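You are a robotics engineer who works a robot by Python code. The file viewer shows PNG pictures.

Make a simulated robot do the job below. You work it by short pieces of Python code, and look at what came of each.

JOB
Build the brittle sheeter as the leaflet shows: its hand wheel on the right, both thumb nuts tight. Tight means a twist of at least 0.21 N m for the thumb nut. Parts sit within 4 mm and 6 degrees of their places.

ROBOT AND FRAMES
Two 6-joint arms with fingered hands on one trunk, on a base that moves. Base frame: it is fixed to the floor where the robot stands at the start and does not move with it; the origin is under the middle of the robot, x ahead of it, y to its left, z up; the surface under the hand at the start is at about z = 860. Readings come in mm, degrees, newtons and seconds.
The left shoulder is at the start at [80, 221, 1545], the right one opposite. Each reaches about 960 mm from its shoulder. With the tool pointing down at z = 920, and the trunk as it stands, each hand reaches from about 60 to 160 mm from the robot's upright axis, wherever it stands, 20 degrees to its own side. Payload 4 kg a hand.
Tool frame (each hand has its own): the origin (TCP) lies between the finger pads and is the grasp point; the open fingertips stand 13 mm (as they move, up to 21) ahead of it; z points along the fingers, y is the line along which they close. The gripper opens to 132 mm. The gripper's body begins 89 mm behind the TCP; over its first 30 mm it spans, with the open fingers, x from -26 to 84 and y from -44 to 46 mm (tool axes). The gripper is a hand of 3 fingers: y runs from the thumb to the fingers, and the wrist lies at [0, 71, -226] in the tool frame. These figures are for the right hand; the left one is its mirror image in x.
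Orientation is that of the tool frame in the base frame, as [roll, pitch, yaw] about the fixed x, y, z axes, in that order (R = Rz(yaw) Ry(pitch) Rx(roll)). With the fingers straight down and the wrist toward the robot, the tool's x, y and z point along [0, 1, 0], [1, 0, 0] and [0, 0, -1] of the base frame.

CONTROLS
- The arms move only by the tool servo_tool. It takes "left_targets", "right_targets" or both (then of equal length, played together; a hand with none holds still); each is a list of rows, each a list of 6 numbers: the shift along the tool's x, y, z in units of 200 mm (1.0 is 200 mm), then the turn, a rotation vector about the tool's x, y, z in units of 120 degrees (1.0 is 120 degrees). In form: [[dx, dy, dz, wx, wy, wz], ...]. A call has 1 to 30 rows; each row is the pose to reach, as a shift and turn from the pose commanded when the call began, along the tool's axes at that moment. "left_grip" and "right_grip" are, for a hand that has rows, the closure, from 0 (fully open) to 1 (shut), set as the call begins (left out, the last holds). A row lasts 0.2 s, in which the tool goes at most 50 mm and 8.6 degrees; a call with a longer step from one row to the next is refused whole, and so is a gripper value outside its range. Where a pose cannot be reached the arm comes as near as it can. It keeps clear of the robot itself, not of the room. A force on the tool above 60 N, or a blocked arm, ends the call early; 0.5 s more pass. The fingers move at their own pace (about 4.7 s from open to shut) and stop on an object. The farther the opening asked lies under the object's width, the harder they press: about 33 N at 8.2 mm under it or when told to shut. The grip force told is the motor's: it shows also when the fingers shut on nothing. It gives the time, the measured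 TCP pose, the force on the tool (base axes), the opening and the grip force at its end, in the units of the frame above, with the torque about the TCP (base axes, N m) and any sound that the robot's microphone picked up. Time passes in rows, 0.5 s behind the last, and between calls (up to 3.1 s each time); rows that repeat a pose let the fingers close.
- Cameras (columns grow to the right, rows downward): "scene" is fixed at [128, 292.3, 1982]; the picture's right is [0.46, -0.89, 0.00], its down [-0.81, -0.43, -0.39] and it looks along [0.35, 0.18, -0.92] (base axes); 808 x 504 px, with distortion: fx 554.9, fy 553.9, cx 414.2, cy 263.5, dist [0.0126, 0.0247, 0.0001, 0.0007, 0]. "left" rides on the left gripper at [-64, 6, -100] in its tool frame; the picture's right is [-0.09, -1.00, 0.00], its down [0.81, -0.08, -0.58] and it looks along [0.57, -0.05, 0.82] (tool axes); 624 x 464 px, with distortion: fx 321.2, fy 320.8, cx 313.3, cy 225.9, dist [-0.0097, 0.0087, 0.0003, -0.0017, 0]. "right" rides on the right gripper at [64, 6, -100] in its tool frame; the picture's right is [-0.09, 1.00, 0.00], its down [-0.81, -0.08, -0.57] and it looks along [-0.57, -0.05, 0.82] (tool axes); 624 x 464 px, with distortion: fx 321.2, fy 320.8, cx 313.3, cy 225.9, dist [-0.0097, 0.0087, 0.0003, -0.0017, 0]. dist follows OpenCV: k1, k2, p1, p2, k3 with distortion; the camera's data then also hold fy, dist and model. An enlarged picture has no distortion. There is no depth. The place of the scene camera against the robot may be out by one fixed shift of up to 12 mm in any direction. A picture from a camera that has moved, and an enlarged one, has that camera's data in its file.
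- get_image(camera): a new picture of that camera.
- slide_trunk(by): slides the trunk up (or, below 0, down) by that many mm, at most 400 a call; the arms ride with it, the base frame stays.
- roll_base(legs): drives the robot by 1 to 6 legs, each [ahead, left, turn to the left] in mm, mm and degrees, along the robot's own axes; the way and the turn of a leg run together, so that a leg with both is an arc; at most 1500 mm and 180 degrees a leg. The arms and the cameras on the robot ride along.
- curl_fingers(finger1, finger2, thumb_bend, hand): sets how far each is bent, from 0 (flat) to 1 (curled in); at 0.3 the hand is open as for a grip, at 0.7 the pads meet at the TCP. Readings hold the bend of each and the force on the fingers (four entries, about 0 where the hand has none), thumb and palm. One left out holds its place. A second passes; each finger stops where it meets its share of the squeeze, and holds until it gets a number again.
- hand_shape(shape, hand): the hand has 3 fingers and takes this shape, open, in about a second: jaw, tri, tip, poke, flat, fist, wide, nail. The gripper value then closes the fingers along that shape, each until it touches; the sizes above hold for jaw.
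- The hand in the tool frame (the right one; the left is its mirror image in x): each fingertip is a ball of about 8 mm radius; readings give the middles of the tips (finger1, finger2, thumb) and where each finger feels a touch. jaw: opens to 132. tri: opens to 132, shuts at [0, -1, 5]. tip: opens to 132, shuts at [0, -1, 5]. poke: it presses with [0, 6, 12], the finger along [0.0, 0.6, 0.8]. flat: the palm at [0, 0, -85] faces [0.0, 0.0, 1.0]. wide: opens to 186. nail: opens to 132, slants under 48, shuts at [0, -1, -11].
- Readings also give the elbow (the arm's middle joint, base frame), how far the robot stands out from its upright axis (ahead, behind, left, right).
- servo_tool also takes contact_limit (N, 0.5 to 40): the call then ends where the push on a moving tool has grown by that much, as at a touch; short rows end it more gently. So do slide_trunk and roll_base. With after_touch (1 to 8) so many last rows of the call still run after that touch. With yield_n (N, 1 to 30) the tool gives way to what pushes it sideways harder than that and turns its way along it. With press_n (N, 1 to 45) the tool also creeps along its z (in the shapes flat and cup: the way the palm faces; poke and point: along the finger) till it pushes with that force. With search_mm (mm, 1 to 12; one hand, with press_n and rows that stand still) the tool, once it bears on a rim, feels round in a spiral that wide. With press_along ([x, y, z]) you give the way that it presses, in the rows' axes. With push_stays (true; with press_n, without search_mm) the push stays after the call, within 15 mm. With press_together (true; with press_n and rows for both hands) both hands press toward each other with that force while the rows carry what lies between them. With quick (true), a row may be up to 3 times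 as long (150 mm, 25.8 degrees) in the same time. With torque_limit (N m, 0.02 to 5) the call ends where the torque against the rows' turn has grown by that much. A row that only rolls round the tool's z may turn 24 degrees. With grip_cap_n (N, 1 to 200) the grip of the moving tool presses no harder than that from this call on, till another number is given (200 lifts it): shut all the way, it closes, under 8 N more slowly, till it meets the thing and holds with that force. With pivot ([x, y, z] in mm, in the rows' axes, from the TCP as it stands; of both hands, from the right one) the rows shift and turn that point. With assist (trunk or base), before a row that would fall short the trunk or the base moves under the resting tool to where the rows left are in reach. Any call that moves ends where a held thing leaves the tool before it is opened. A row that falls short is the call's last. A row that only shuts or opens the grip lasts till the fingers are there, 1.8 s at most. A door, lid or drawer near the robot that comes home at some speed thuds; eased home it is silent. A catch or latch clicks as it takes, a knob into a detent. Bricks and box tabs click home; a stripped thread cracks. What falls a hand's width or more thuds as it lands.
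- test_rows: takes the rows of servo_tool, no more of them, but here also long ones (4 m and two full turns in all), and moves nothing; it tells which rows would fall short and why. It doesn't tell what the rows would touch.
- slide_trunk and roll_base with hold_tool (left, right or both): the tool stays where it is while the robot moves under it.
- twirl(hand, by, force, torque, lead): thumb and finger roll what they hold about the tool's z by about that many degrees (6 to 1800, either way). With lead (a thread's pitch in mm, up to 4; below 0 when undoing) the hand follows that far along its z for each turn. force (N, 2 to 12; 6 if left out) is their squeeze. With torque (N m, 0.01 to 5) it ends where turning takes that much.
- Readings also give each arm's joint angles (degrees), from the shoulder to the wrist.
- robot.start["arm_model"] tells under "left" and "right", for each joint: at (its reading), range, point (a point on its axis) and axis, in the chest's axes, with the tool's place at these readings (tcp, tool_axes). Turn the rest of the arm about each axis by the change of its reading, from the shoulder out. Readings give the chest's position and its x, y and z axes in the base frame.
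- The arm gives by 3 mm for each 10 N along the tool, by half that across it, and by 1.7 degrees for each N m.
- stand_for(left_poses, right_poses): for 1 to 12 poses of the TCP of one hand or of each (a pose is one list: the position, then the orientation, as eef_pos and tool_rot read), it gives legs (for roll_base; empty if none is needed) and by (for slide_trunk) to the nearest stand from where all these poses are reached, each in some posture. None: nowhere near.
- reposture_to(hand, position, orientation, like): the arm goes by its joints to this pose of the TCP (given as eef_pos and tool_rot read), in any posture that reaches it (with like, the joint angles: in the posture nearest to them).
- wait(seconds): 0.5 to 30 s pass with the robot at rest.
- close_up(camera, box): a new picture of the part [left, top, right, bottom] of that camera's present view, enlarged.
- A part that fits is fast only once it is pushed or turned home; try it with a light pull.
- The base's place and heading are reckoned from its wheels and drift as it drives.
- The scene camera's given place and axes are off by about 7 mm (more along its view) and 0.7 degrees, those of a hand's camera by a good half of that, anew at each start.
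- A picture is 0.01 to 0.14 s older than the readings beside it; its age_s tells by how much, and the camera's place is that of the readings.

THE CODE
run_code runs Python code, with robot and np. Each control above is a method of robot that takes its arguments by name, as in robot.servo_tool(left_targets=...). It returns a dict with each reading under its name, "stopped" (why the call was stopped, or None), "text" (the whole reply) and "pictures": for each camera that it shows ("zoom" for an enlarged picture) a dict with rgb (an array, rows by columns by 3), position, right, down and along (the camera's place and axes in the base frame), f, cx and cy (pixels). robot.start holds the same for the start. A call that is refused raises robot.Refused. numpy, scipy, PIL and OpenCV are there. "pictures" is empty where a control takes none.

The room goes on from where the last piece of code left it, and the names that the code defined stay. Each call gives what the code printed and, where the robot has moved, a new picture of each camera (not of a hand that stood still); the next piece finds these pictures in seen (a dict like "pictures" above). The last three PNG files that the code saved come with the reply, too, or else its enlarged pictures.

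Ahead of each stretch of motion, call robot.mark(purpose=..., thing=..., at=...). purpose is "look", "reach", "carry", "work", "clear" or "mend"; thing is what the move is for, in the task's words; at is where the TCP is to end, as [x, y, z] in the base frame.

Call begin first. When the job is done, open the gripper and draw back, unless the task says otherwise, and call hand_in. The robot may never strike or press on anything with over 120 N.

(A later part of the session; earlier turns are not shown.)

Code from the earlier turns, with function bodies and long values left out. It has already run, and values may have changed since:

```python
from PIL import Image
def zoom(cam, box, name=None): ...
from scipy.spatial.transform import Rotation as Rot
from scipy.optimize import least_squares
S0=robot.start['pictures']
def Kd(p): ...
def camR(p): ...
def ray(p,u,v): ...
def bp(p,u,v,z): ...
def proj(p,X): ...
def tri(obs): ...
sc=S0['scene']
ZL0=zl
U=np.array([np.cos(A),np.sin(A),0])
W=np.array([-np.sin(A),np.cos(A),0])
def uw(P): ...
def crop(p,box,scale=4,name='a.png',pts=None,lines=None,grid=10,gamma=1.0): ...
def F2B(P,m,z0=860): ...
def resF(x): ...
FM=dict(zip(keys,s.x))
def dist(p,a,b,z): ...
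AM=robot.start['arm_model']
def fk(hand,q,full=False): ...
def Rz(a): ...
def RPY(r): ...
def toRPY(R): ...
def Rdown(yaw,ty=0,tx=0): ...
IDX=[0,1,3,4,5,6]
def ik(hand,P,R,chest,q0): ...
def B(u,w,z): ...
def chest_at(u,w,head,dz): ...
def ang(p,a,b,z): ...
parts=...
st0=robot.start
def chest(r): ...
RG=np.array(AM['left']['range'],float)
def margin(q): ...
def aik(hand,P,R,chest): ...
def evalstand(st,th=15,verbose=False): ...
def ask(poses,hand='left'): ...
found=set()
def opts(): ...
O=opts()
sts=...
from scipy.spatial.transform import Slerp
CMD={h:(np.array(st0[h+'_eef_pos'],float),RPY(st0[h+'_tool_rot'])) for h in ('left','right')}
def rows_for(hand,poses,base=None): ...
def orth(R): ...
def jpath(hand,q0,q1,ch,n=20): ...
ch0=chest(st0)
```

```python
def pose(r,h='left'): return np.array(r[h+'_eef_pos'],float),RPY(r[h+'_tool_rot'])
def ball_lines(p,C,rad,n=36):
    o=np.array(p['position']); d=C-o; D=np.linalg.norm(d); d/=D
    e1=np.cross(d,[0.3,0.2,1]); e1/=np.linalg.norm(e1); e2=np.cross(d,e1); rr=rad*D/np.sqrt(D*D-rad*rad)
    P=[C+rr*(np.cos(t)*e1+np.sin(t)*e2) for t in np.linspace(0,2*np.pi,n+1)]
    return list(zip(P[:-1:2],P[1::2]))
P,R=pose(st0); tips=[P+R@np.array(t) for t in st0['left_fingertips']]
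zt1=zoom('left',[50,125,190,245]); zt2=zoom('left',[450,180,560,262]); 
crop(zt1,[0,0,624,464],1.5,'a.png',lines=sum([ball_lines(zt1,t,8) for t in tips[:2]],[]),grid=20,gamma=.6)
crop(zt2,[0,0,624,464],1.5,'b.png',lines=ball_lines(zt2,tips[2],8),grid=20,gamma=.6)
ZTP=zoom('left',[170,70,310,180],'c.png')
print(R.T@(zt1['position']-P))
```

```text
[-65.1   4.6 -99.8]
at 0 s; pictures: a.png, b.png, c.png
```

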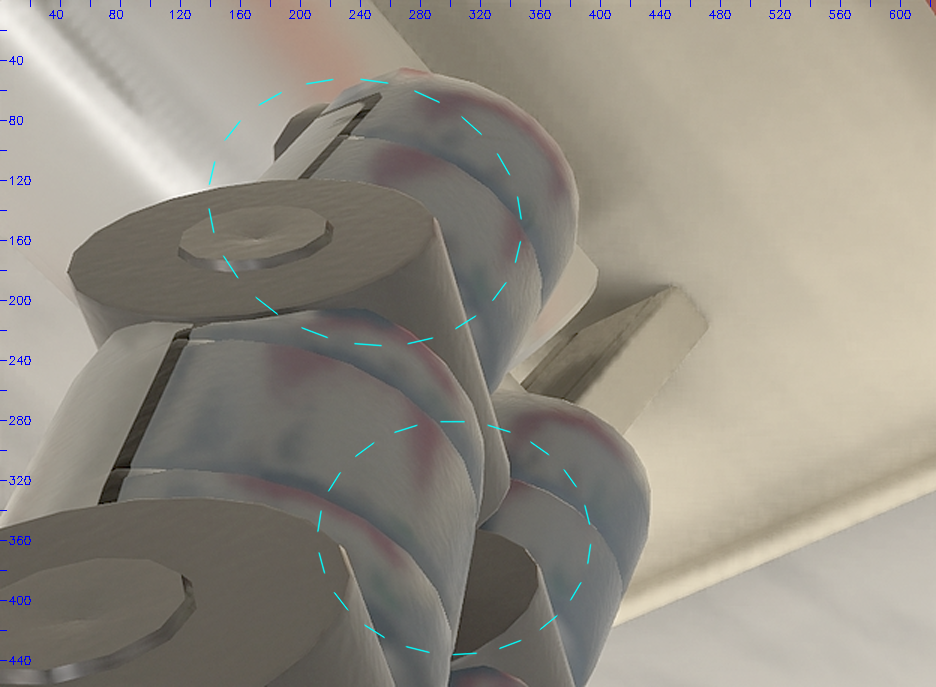

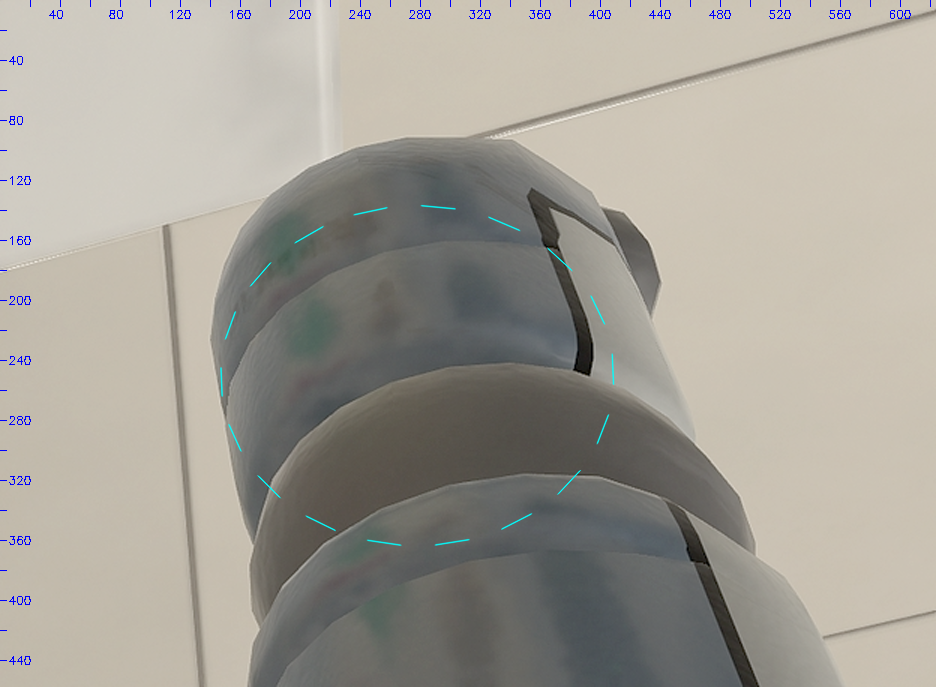

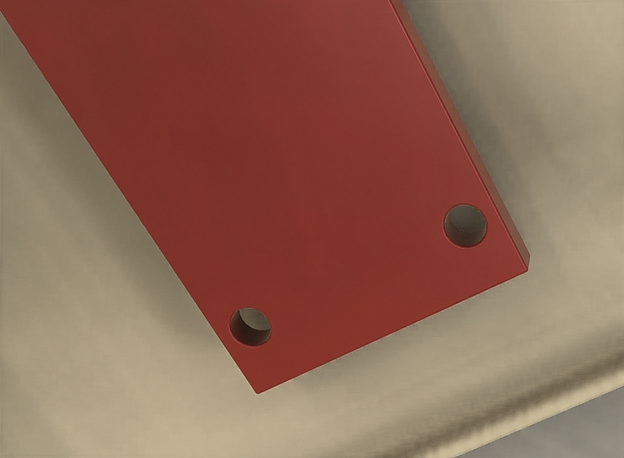

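```python
ST=(197,-190,4,-135); ch=chest_at(*ST)
def camT(hand):
    p=S0[hand]; P,R=pose(st0,hand); return R.T@(p['position']-P), R.T@camR(p)
CT={h:camT(h) for h in ('left','right')}
q0=np.array(st0['right_joint angles']); tgt=F2B([0,-10,100],FM)
def rcam(q):
    p,r,pts=fk('right',q,True); P=ch[0]+ch[1]@p; R=ch[1]@r
    return P,R,P+R@CT['right'][0],R@CT['right'][1],[ch[0]+ch[1]@x for x in pts]
def f(x):
    q=np.zeros(7); q[IDX]=x; P,R,C,Rc,pts=rcam(q); d=Rc.T@(tgt-C); a=np.degrees(np.arctan2(d[:2],d[2]))
    return np.r_[(x-q0[IDX])*np.array([.3,.3,.3,.25,.25,.15]),(uw(C)-[690,-500,1105])*[.4,.4,1.],a*[1.2,1.8]]
rg=np.array(AM['right']['range'],float)[IDX]
for x0 in ([-10,20,80,0,-60,30],[0,20,80,60,-60,-30],[0,20,80,-60,-60,100],[0,20,80,60,-60,-100]):
    s=least_squares(f,x0,bounds=(rg[:,0]+8,rg[:,1]-8)); q=np.zeros(7); q[IDX]=s.x; P,R,C,Rc,pts=rcam(q)
    print(round(s.cost),q,'tcp',uw(P),'cam',uw(C),'z',uw(R[:,2]*10),'y',uw(R[:,1]*10),'wrist',uw(pts[5]),'elb',uw(pts[3]),s.fun[-2:]/[1.2,1.8])
```

```text
326 [   1.3   21.8    0.    65.4   95.1 -107.   -17.6] tcp [ 780.2 -416.2 1069.9] cam [ 696.6 -492.8 1104.7] z [6.8 6.8 2.6] y [ 6.7 -7.3  1.5] wrist [ 673.1 -621.4 1022.2] elb [ 358.6 -492.3 1075.7] [-3.4 -0.6]
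326 [   1.3   21.8    0.    65.4   95.1 -107.   -17.6] tcp [ 780.2 -416.2 1069.9] cam [ 696.6 -492.8 1104.7] z [6.8 6.8 2.6] y [ 6.7 -7.3  1.5] wrist [ 673.1 -621.4 1022.2] elb [ 358.6 -492.3 1075.7] [-3.4 -0.6]
822 [-12.9  -2.4   0.  111.   71.4 -23.6 109.8] tcp [ 776.8 -425.4 1055.5] cam [ 703.8 -504.3 1105.8] z [ 8.5  1.7 -5. ] y [-4.7 -1.8 -8.6] wrist [ 551.7 -476.5 1106.8] elb [ 218.9 -428.9 1033. ] [-5.1 -0.6]
346 [  -5.8   32.8    0.    83.4   24.2 -107.   -98.9] tcp [ 776.7 -412.2 1065.2] cam [ 702.8 -497.  1102.9] z [ 1.2  8.7 -4.8] y [-2.1  5.   8.4] wrist [ 735.5 -572.9 1233.6] elb [ 423.7 -487.7 1115.3] [-1.3 -1.5]
at 0 s; pictures: none, as the robot has not moved
```

```python
def f(x):
    q=np.zeros(7); q[IDX]=x; P,R,C,Rc,pts=rcam(q); d=Rc.T@(tgt-C); a=np.degrees(np.arctan2(d[:2],d[2]))
    return np.r_[(x-q0[IDX])*np.array([.3,.3,.3,.35,.25,.12]),(uw(C)-[670,-540,1135])*[.5,.5,1.],a*[.6,.9]]
s=least_squares(f,[-5,33,83,24,-105,-99],bounds=(rg[:,0]+8,rg[:,1]-8)); qR=np.zeros(7); qR[IDX]=s.x; P,R,C,Rc,pts=rcam(qR)
print(qR,'tcp',uw(P),'cam',uw(C),'z',uw(R[:,2]*10),'y',uw(R[:,1]*10),'wrist',uw(pts[5]),'elb',uw(pts[3]),s.fun[-2:]/[.6,.9],'thumb',uw(P+R@[0,-84,10]),'fing',uw(P+R@[0,84,10]))
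def ease(n):
    t=np.linspace(0,1,n+1); v=np.minimum(1,np.minimum((np.arange(n)+.7)/min(3,n/2),(n-np.arange(n)-.3)/min(3.5,n/2))); s=np.r_[0,np.cumsum(v)]; return s[1:]/s[-1]
def retime(dense,vmax=40,wmax=7.5):
    c=[0]
    for (p0,r0),(p1,r1) in zip(dense[:-1],dense[1:]):
        c.append(c[-1]+max(np.linalg.norm(p1-p0)/vmax,np.degrees(Rot.from_matrix(r0.T@r1).magnitude())/wmax,1e-6))
    c=np.array(c); n=max(2,int(np.ceil(c[-1])))
    while np.diff(np.r_[0,ease(n)]).max()*c[-1]>1: n+=1
    s=np.minimum(ease(n)*c[-1],c[-1]); Ps=np.array([p for p,_ in dense]); sl=Slerp(c,Rot.from_matrix([r for _,r in dense]))
    return [(np.array([np.interp(x,c,Ps[:,k]) for k in range(3)]),sl(x).as_matrix()) for x in s]
hovA=(parts['lowA'][0]+np.array([0,0,105])-25*U,Rdown(29.4,20))
qL=aik('left',*hovA,ch); print(qL)
def jdense(hand,q0,q1,ch,ts):
    P0,R0=CMD[hand]; p,r=fk(hand,q0); dP=P0-(ch[0]+ch[1]@p); dR=Rot.from_matrix(R0@orth(ch[1]@r).T).as_rotvec(); out=[]
    for t in ts:
        p,r=fk(hand,np.array(q0)*(1-t)+np.array(q1)*t); out.append((ch[0]+ch[1]@p+dP,Rot.from_rotvec(dR).as_matrix()@orth(ch[1]@r)))
    return out
ts=ease(24)
pl=jdense('left',st0['left_joint angles'],qL,ch0,ts); pr=jdense('right',q0,qR,ch0,ts)
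for pth in (pl,pr):
    print([uw(p) for p,_ in pth[::4]], max(np.degrees(Rot.from_matrix(a[1].T@b[1]).magnitude()) for a,b in zip(pth[:-1],pth[1:])))
print(robot.test_rows(left_targets=rows_for('left',pl),right_targets=rows_for('right',pr))['text'])
print(B(*ST[:2],0))
```

```text
[  -2.7   30.     0.    97.    19.4 -107.  -110.5] tcp [ 752.9 -455.5 1095.9] cam [ 678.3 -539.8 1133.4] z [ 1.6  7.8 -6.1] y [-4.2  6.1  6.7] wrist [ 686.6 -588.  1280. ] elb [ 405.9 -494.9 1103.9] [-1.7 -4.4] thumb [ 790.  -498.8 1033.5] fing [ 719.  -396.5 1146.2]
[  95.1   -5.5    0.   132.8    1.3  -83.5 -152. ]
[array([ 542.5,  565. , 1010.6]), array([ 516.9,  564. , 1012.3]), array([ 482.2,  559.5, 1024.9]), array([ 443.2,  551.1, 1046.7]), array([ 402.1,  539.2, 1076.2]), array([ 361.5,  523.8, 1113.8])] 3.740402097880463
[array([ 545. , -171.8,  987.3]), array([ 593.6, -179.5, 1020.3]), array([ 624.3, -195.1, 1075.6]), array([ 624. , -218.1, 1134.9]), array([ 596.7, -248.3, 1184.8]), array([ 552.3, -286.3, 1218.6])] 6.983406401201698
every row is in reach
left fingertips at the last pose, as now bent (base frame): [[117.0, 542.0, 1122.0], [138.0, 552.0, 1130.0], [63.0, 681.0, 1126.0]]
right fingertips at the last pose, as now bent (base frame): [[555.0, -20.0, 1270.0], [573.0, -9.0, 1280.0], [655.0, -78.0, 1175.0]]
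[258.8 -88.9   0. ]
at 0 s; pictures: scene
```

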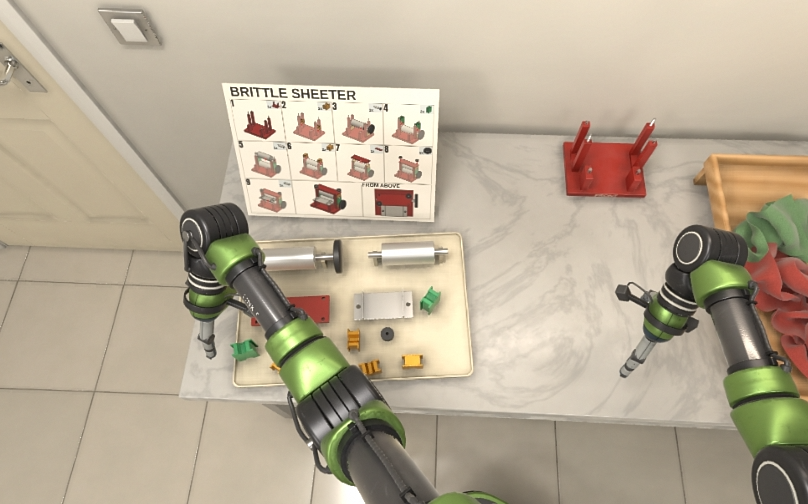

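```python
LAST=dict(st0); LOG=[]
for p in (ZL0,ZTP,zt1,zt2,S0['left']): p['tool']=pose(st0,'left'); p['cam']='left'; p['tips']=np.array(st0['left_fingertips'])
def rep(r,h='left'):
    global LAST
    LAST={**LAST,**{k:v for k,v in r.items() if k!='pictures'}}; LOG.append(LAST)
    P,R=pose(LAST,h); e=np.degrees(Rot.from_matrix(R@CMD[h][1].T).as_rotvec())
    print(f"t={LAST['clock']} stop={r.get('stopped')} P={P} rpy={LAST[h+'_tool_rot']} dP={P-CMD[h][0]} dR={np.round(e,2).tolist()} F={LAST[h+'_ft_force']} M={LAST[h+'_moment']} open={LAST[h+'_opening']} gf={LAST[h+'_grip_force']}")
    known=set(st0)|{'pictures'}
    for k in r:
        if k not in known: print('   ',k,':',r[k])
    for l in r['text'].split('\n'):
        if ':' not in l or l.split(':')[0] not in r: print('   >',l)
    return r
def shot(cam,box=None,name=None):
    p=robot.get_image(camera=cam)['pictures'][cam] if box is None else robot.close_up(camera=cam,box=[float(b) for b in box])['pictures']['zoom']
    p=dict(p); p['cam']=cam
    if cam!='scene': p['tool']=pose(LAST,cam); p['tips']=np.array(LAST[cam+'_fingertips']); p['cmd']=CMD[cam]
    if name: Image.fromarray(p['rgb']).save(name)
    return p
ts=ease(21)
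pl=jdense('left',st0['left_joint angles'],qL,ch0,ts); pr=jdense('right',q0,qR,ch0,ts)
robot.mark(purpose='reach',thing='first lower bearing block',at=[float(x) for x in hovA[0]])
r=robot.servo_tool(left_targets=rows_for('left',pl),right_targets=rows_for('right',pr))
CMD['left']=pl[-1]; CMD['right']=pr[-1]
rep(r); rep(r,'right'); print(r['stands out'],r['left_joint angles'],r['right_joint angles'],r['chest position'])
```

```text
t=5.4 stop=None P=[  93.8  613.  1129.8] rpy=[179.7, -19.6, 25.7] dP=[-2.3 -2.7  0.1] dR=[-0.09, 0.07, 0.36] F=[-0.3, 0.1, 0.2] M=[-0.01, -0.01, 0.0] open=132.2 gf=0.0
    left joints allow a turn about the tool's z of : [10.0, -50.0]
    right joints allow a turn about the tool's z of : [10.0, -60.0]
t=5.4 stop=None P=[ 609.5  -48.1 1228.6] rpy=[132.2, 25.0, -149.8] dP=[-2.4  0.3  1.6] dR=[0.1, -0.17, -0.25] F=[-0.6, -0.5, -0.1] M=[-0.02, -0.01, 0.02] open=132.1 gf=0.1
    left joints allow a turn about the tool's z of : [10.0, -50.0]
    right joints allow a turn about the tool's z of : [10.0, -60.0]
[669.0, 290.0, 697.0, 295.0] [95.2, -5.6, 0.0, 132.7, 1.2, -83.5, -152.1] [-2.7, 29.6, 0.0, 97.6, 19.2, -107.3, -110.3] [3.3, 0.7, 1545.4]
at 5 s; pictures: scene, right, left
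```

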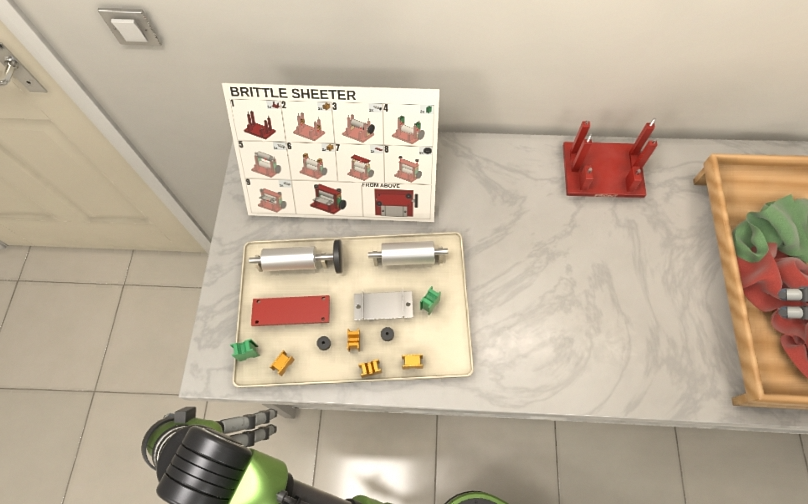

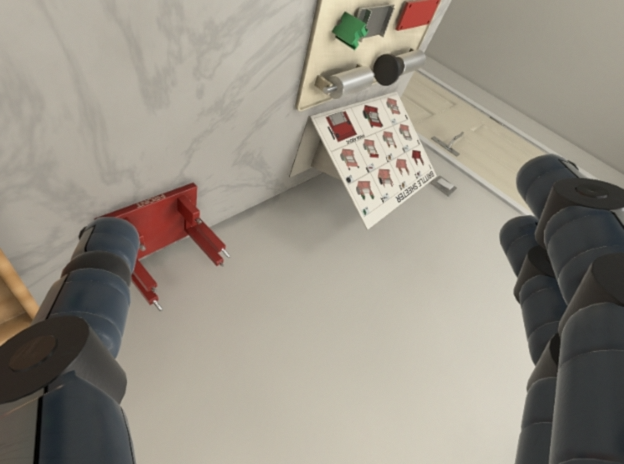

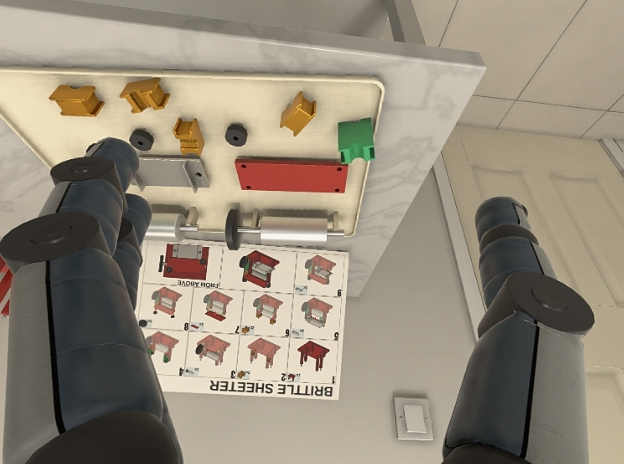

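```python
SC={}
for k,b in dict(blocks=[335,315,435,385],left=[225,325,335,385],top=[240,280,340,340],feed=[350,275,450,335],wrol=[242,230,352,285],rol=[358,228,458,285],frame=[545,110,680,205],all=[225,225,480,395]).items(): SC[k]=shot('scene',b)
V1={}
for k,b in dict(full=None,a=[40,60,180,165],low=[112,68,222,162],b=[215,80,385,175],top=[225,135,365,215],feed=[120,115,225,200],wrol=[215,180,355,270],rol=[125,185,230,262],under=[180,0,500,120]).items(): V1[k]=shot('left',b)
Image.fromarray(V1['under']['rgb'][::-1,::-1]).save('a.png'); Image.fromarray(SC['all']['rgb']).save('b.png')
Image.fromarray(np.vstack([np.hstack([V1['low']['rgb'],V1['b']['rgb']]),np.hstack([V1['feed']['rgb'],V1['wrol']['rgb']])])[::-1,::-1]).save('c.png')
P,R=V1['full']['tool']; print(R.T@(V1['full']['position']-P))
```

```text
[-63.5   5.6 -99.6]
at 5 s; pictures: a.png, b.png, c.png
```

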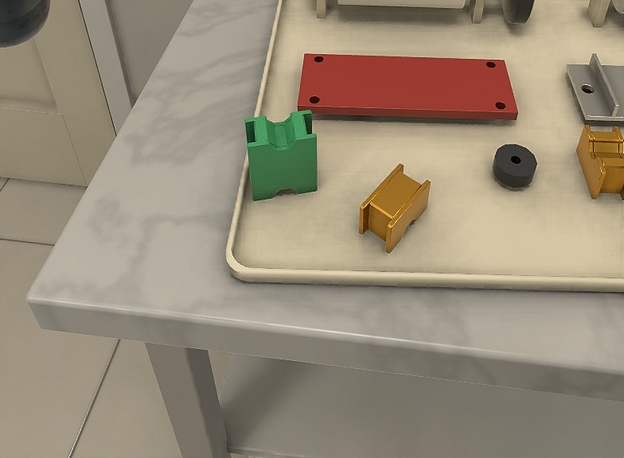

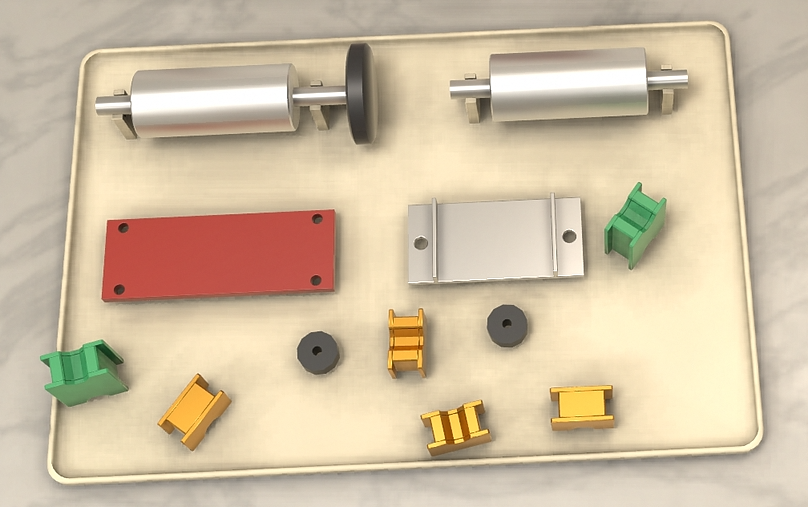

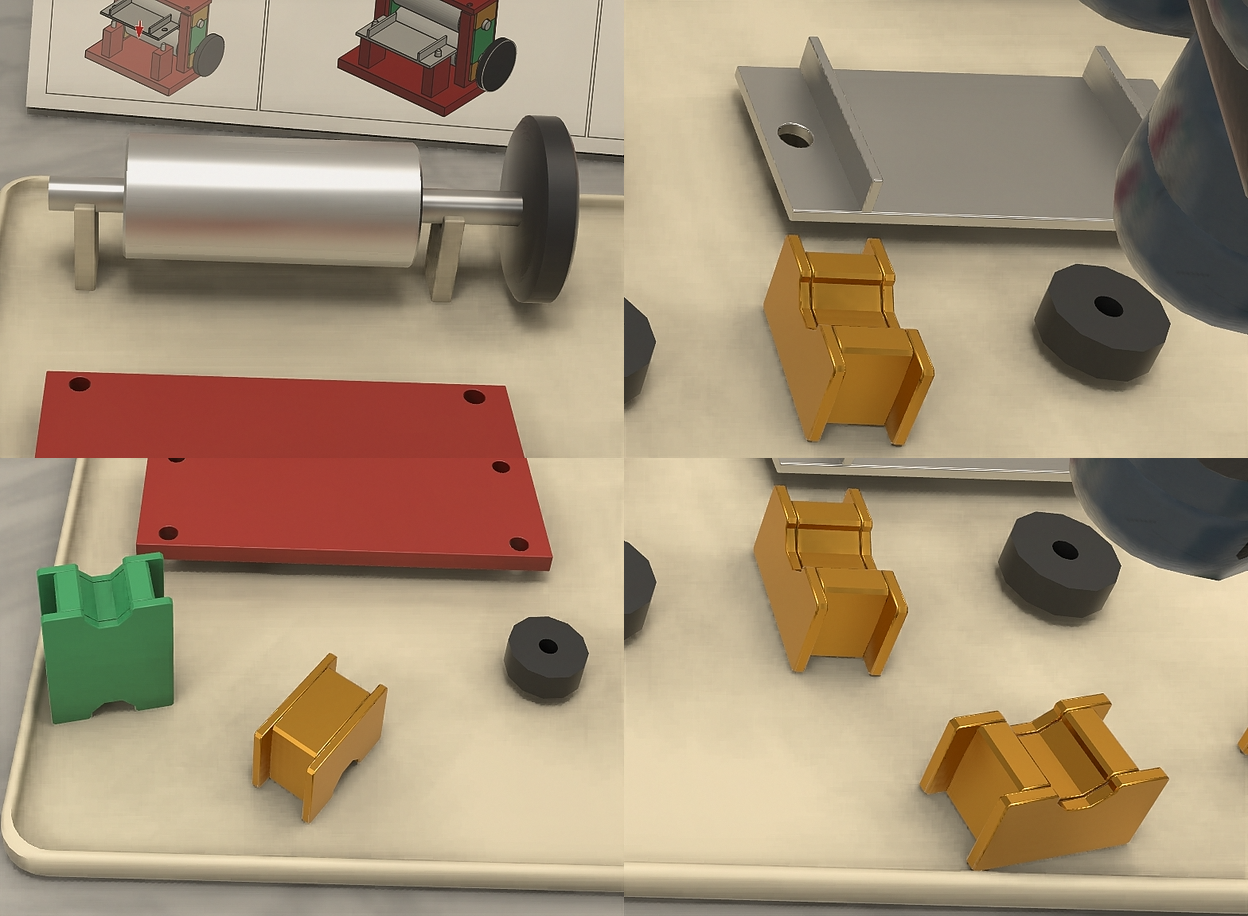

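```python
p=shot('left',[300,0,440,70]); crop(p,[0,0,624,300],1.6,'a.png',grid=20,gamma=.8); PU=p
p2=shot('scene',[255,395,335,440]); crop(p2,[0,0,808,507],1,'b.png',grid=20); PS=p2
crop(V1['full'],[0,0,624,100],2,'c.png',grid=20,gamma=.8);
for q in [(310,346),(250,350),(190,353),(160,349),(140,340),(122,328)]: print([bp(z3:=dict(zoom.__globals__.get('z3')),*q,z) for z in (100,150,200)])
```

```text
[array([ -40.8, -316.2,  100. ]), array([ -10. , -293.2,  150. ]), array([  20.9, -270.3,  200. ])]
[array([-151.7, -314.2,  100. ]), array([-115.2, -291.3,  150. ]), array([ -78.7, -268.5,  200. ])]
[array([-262.5, -310.2,  100. ]), array([-220.4, -287.6,  150. ]), array([-178.2, -264.9,  200. ])]
[array([-312.3, -297.6,  100. ]), array([-267.6, -275.6,  150. ]), array([-223. , -253.6,  200. ])]
[array([-338.4, -277.2,  100. ]), array([-292.4, -256.3,  150. ]), array([-246.4, -235.3,  200. ])]
[array([-357.3, -252. ,  100. ]), array([-310.3, -232.3,  150. ]), array([-263.4, -212.7,  200. ])]
at 5 s; pictures: a.png, b.png, c.png
```

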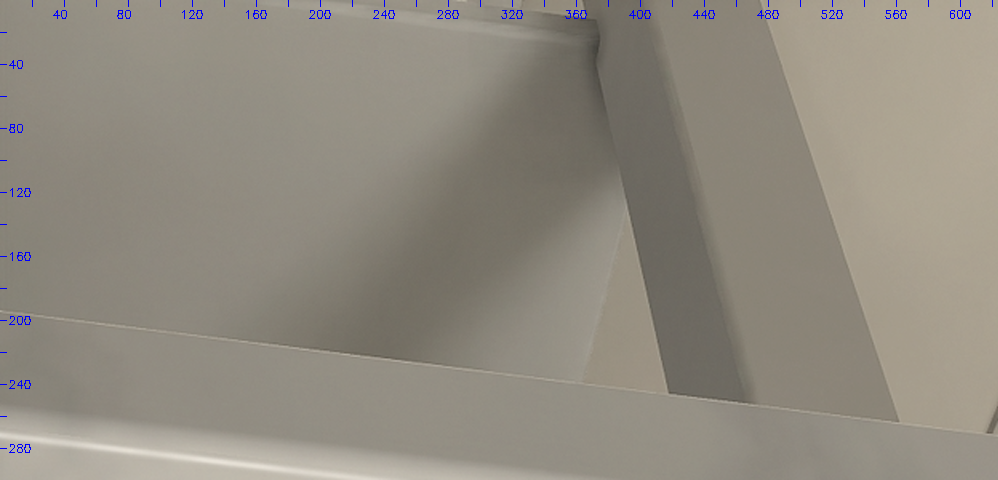

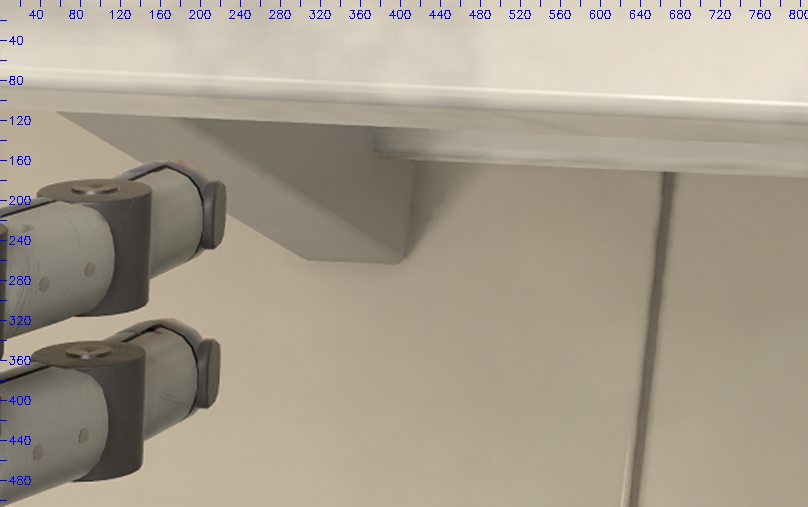

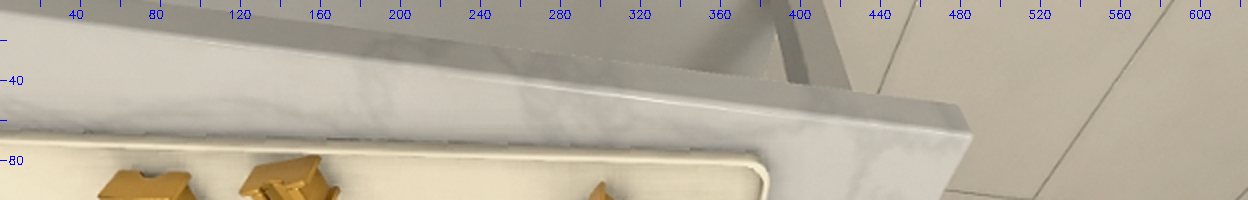

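```python
for a,b in [((376,152),(373,12)),((372,140),(373,25))]:
    X,res=tri([(PS,*a),(PU,*b)]); print(uw(X),res)
print('leg foot',uw(bp(PS,306,259,0)),uw(bp(PS,400,264,0)))
p=shot('scene',[400,400,760,504],'a.png'); PSH=p
p=shot('scene',[400,450,540,504]); crop(p,[0,0,808,507],1,'b.png',grid=20); PB=p
crop(S0['right'],[20,110,170,210],6,'c.png',gamma=.7);
```

```text
[460.4 593.3 475. ] [48.7 48.7]
[461.1 591.9 488.7] [48.8 48.8]
leg foot [476.6 669.2   0. ] [476.4 636.8   0. ]
at 5 s; pictures: a.png, b.png, c.png
```

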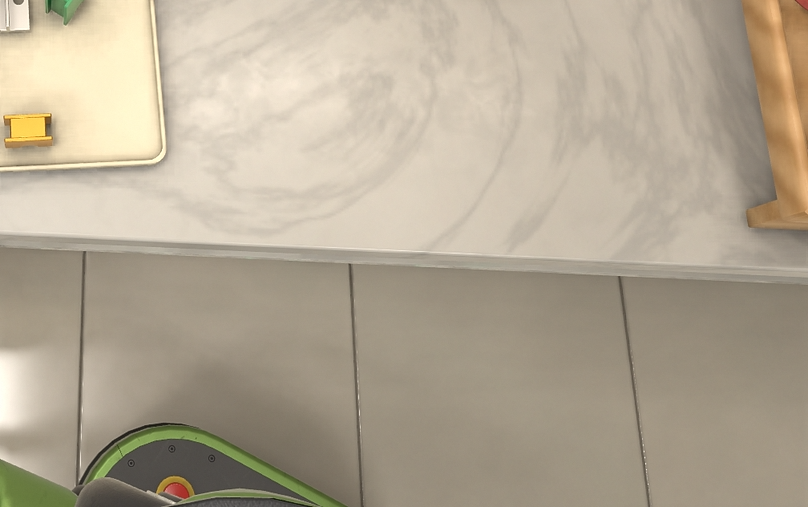

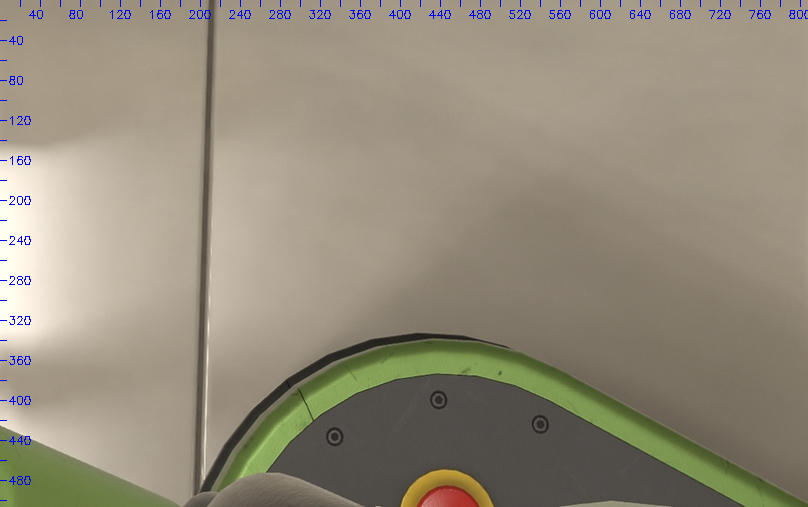

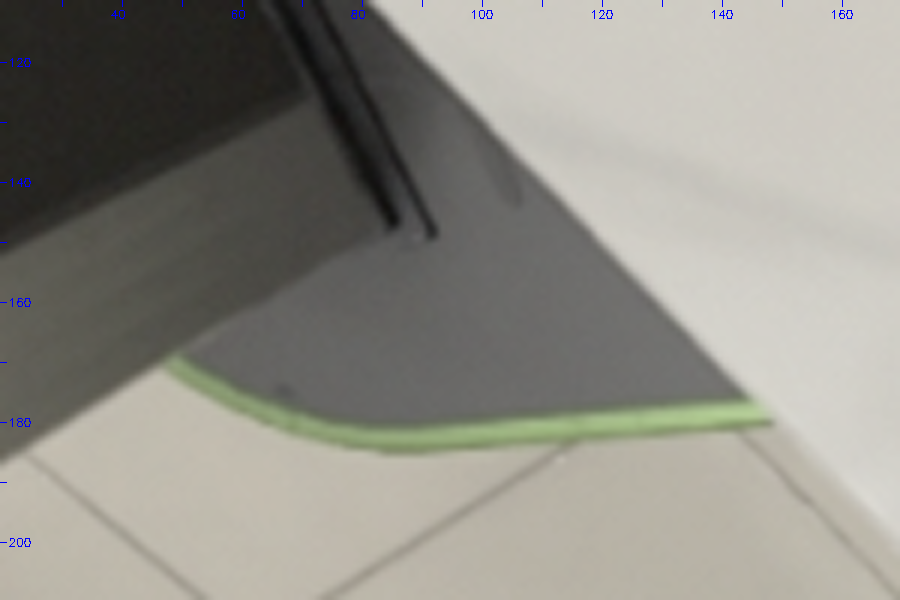

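```python
def bpl(p,u,v,n,d):
    r=ray(p,u,v); o=np.array(p['position']); return o+r*(d-o@n)/(r@n)
for q in [(376,152),(372,140),(372,128),(415,160)]: print('scene',q,uw(bpl(PS,*q,W,637)))
for q in [(373,12),(373,25),(373,40),(418,245),(365,0),(410,10),(470,250)]: print('left',q,[uw(bpl(PU,*q,W,w)) for w in (625,637,650)])
for q in [(410,10),(470,250),(478,2),(562,263)]: print('left',q,[uw(bpl(PU,*q,U,u)) for u in (450,476,500)])
for q in [(392,128),(364,238)]: print('left',q,[uw(bp(PU,*q,z)) for z in (150,300,450)])
print('cam',uw(PU['position']))
for q in [(215,490),(260,415),(330,358),(430,337),(520,352),(650,418),(800,495)]: print([bp(PB,*q,z) for z in (150,300)],uw(bp(PB,*q,200)))
X,res=tri([(sc,179.5,396.5),(V1['full'],486,67)]); print('table corner',uw(X),res)
X,res=tri([(S0['left'],488,199),(V1['full'],486,67)]); print('table corner',uw(X),res)
```

```text
scene (376, 152) [505.3 637.   58.5]
scene (372, 140) [508.  637.   66.9]
scene (372, 128) [511.6 637.   69.3]
scene (415, 160) [511.9 637.   -3.9]
left (373, 12) [array([447.1, 625. , 565.6]), array([467.5, 637. , 499.3]), array([489.6, 650. , 427.5])]
left (373, 25) [array([449.2, 625. , 571.8]), array([469.8, 637. , 506.2]), array([492.1, 650. , 435.1])]
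left (373, 40) [array([451.5, 625. , 579. ]), array([472.4, 637. , 514.1]), array([495.1, 650. , 443.8])]
left (418, 245) [array([453.1, 625. , 734.5]), array([474.2, 637. , 685.8]), array([497. , 650. , 633.1])]
left (365, 0) [array([450.6, 625. , 542.7]), array([471.4, 637. , 474.1]), array([493.9, 650. , 399.7])]
left (410, 10) [array([424.6, 625. , 632.5]), array([442.6, 637. , 573.2]), array([462.2, 650. , 508.9])]
left (470, 250) [array([427.6, 625. , 792.8]), array([446. , 637. , 750.1]), array([466. , 650. , 703.9])]
left (410, 10) [array([450. , 641.9, 549. ]), array([476. , 659.1, 463.7]), array([500. , 675.1, 385. ])]
left (470, 250) [array([450. , 639.6, 740.9]), array([476. , 656.5, 680.7]), array([500. , 672.2, 625. ])]
left (478, 2) [array([450. , 671.1, 531.2]), array([476. , 692.2, 443.5]), array([500. , 711.7, 362.6])]
left (562, 263) [array([450. , 668.3, 742.2]), array([476. , 689. , 682.1]), array([500. , 708.2, 626.6])]
left (392, 128) [array([636.5, 730.3, 150. ]), array([581.6, 698.8, 300. ]), array([526.6, 667.4, 450. ])]
left (364, 238) [array([705.5, 730.6, 150. ]), array([640.7, 699.1, 300. ]), array([575.9, 667.6, 450. ])]
cam [ 250.9  509.7 1202.4]
[array([114.6, 207.4, 150. ]), array([115.7, 214.4, 300. ])] [192.8 141.5 200. ]
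[array([157.4, 202.6, 150. ]), array([155., 210., 300.])] [228.6 119.7 200. ]
[array([199.1, 182.3, 150. ]), array([193.3, 191.3, 300. ])] [257.   84.6 200. ]
[array([232.8, 140.1, 150. ]), array([224.3, 152.5, 300. ])] [269.4  33.5 200. ]
[array([248.3,  95. , 150. ]), array([238.4, 111.1, 300. ])] [264.4 -12.6 200. ]
[array([250.8,  21.5, 150. ]), array([240.8,  43.7, 300. ])] [236.5 -78.4 200. ]
[array([253.4, -62.1, 150. ]), array([243.1, -33.1, 300. ])] [ 204.4 -153.2  200. ]
table corner [400.1 677.6 890.1] [4.6 4.6]
table corner [417.1 702.8 851.4] [1. 1.]
at 5 s; pictures: none, as the robot has not moved
```

```python
r=robot.roll_base(legs=[[252,-101,4]]); rep(r); print(r['robot x, y, heading'],uw([*r['robot x, y, heading'][:2],0]))
V2={'full':shot('left')}
for k,b in dict(a=[200,30,420,190],b=[260,90,370,190],feed=[170,110,370,260],top=[340,100,540,250]).items(): V2[k]=shot('left',b)
if not r['stopped']:
    r=robot.slide_trunk(by=-135); rep(r); rep(r,'right'); print(r['chest position'])
Image.fromarray(V2['full']['rgb']).save('a.png')
```

```text
t=8.4 stop=None P=[ 301.   529.5 1130.4] rpy=[179.7, -19.7, 29.4] dP=[204.9 -86.2   0.7] dR=[-0.05, -0.03, 4.06] F=[0.3, 0.7, 0.1] M=[-0.01, -0.01, -0.04] open=132.2 gf=0.0
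[251.4, -90.5, 4.1] [ 189.6 -188.3    0. ]
t=10.5 stop=None P=[303.7 529.2 997.7] rpy=[179.8, -19.6, 29.4] dP=[ 207.6  -86.5 -132. ] dR=[-0.01, 0.11, 4.09] F=[-0.2, -0.5, -0.2] M=[-0.03, -0.02, -0.01] open=132.2 gf=0.1
t=10.5 stop=None P=[ 862.7  -95.8 1093.3] rpy=[132.2, 24.9, -145.9] dP=[ 250.8  -47.4 -133.7] dR=[0.05, -0.08, 3.65] F=[-0.5, -0.4, 0.2] M=[0.02, -0.01, -0.03] open=132.1 gf=0.1
[253.7, -87.6, 1408.7]
at 10 s; pictures: scene, right, left, a.png
```

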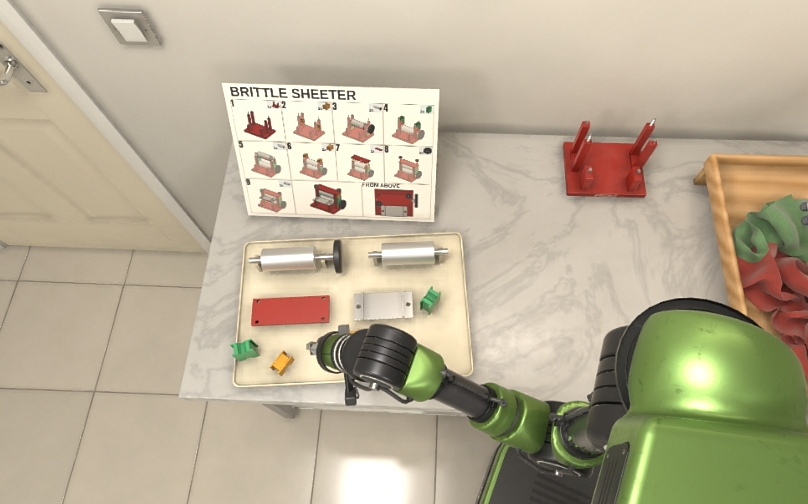

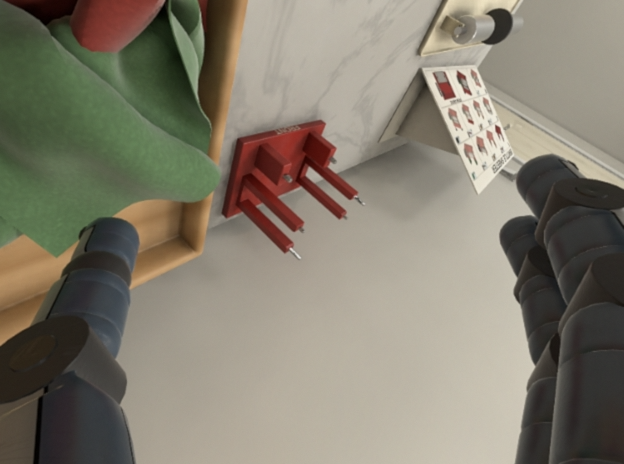

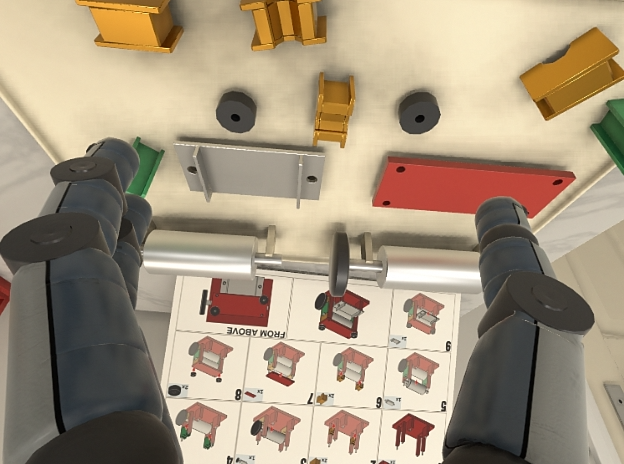

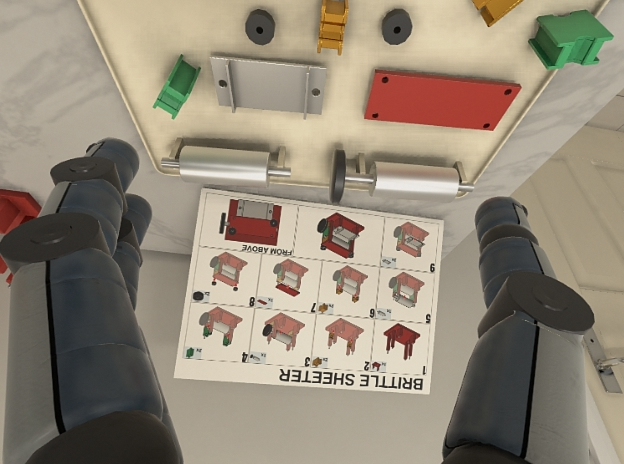

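```python
V3={'full':shot('left')}
for k,b in dict(low=[282,68,386,152],feed=[165,80,335,215],top=[365,80,585,230],lowB=[230,0,340,70],upA=[70,0,200,70],upB=[505,20,624,130],rol=[130,200,300,310],wrol=[320,210,490,310]).items(): V3[k]=shot('left',b)
for V in (V1,V2,V3):
    p=V['full']; P,R=p['tool']; print(p['position'],V['feed']['position'],R.T@(p['position']-P),np.round(Rot.from_matrix(R.T@camR(p)).as_euler('xyz',degrees=True),2).tolist())
print([ (l['chest position'],l['left_joint angles']) for l in LOG[-5:]])
crop(V3['low'],[0,0,624,464],1.6,'a.png',grid=20)
RF=shot('right',[210,110,380,270],'b.png')
```

```text
[  12.   568.  1202.4] [  12.   568.  1202.4] [-63.5   5.6 -99.6] [-35.16, 0.03, -95.24]
[ 223.2  476.6 1202.8] [ 223.2  476.6 1202.8] [-63.9   8.4 -99.7] [-35.06, 0.1, -95.42]
[ 223.2  476.9 1069.1] [ 223.2  476.9 1069.1] [-66.3   6.4 -99.4] [-35.17, 0.05, -95.37]
[([3.3, 0.7, 1545.4], [95.2, -5.6, 0.0, 132.7, 1.2, -83.5, -152.1]), ([3.3, 0.7, 1545.4], [95.2, -5.6, 0.0, 132.7, 1.2, -83.5, -152.1]), ([251.3, -87.0, 1543.3], [95.2, -5.6, 0.0, 132.7, 1.2, -83.5, -152.1]), ([253.7, -87.6, 1408.7], [95.1, -5.5, 0.0, 132.8, 1.2, -83.6, -152.1]), ([253.7, -87.6, 1408.7], [95.1, -5.5, 0.0, 132.8, 1.2, -83.6, -152.1])]
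at 10 s; pictures: a.png, b.png
```

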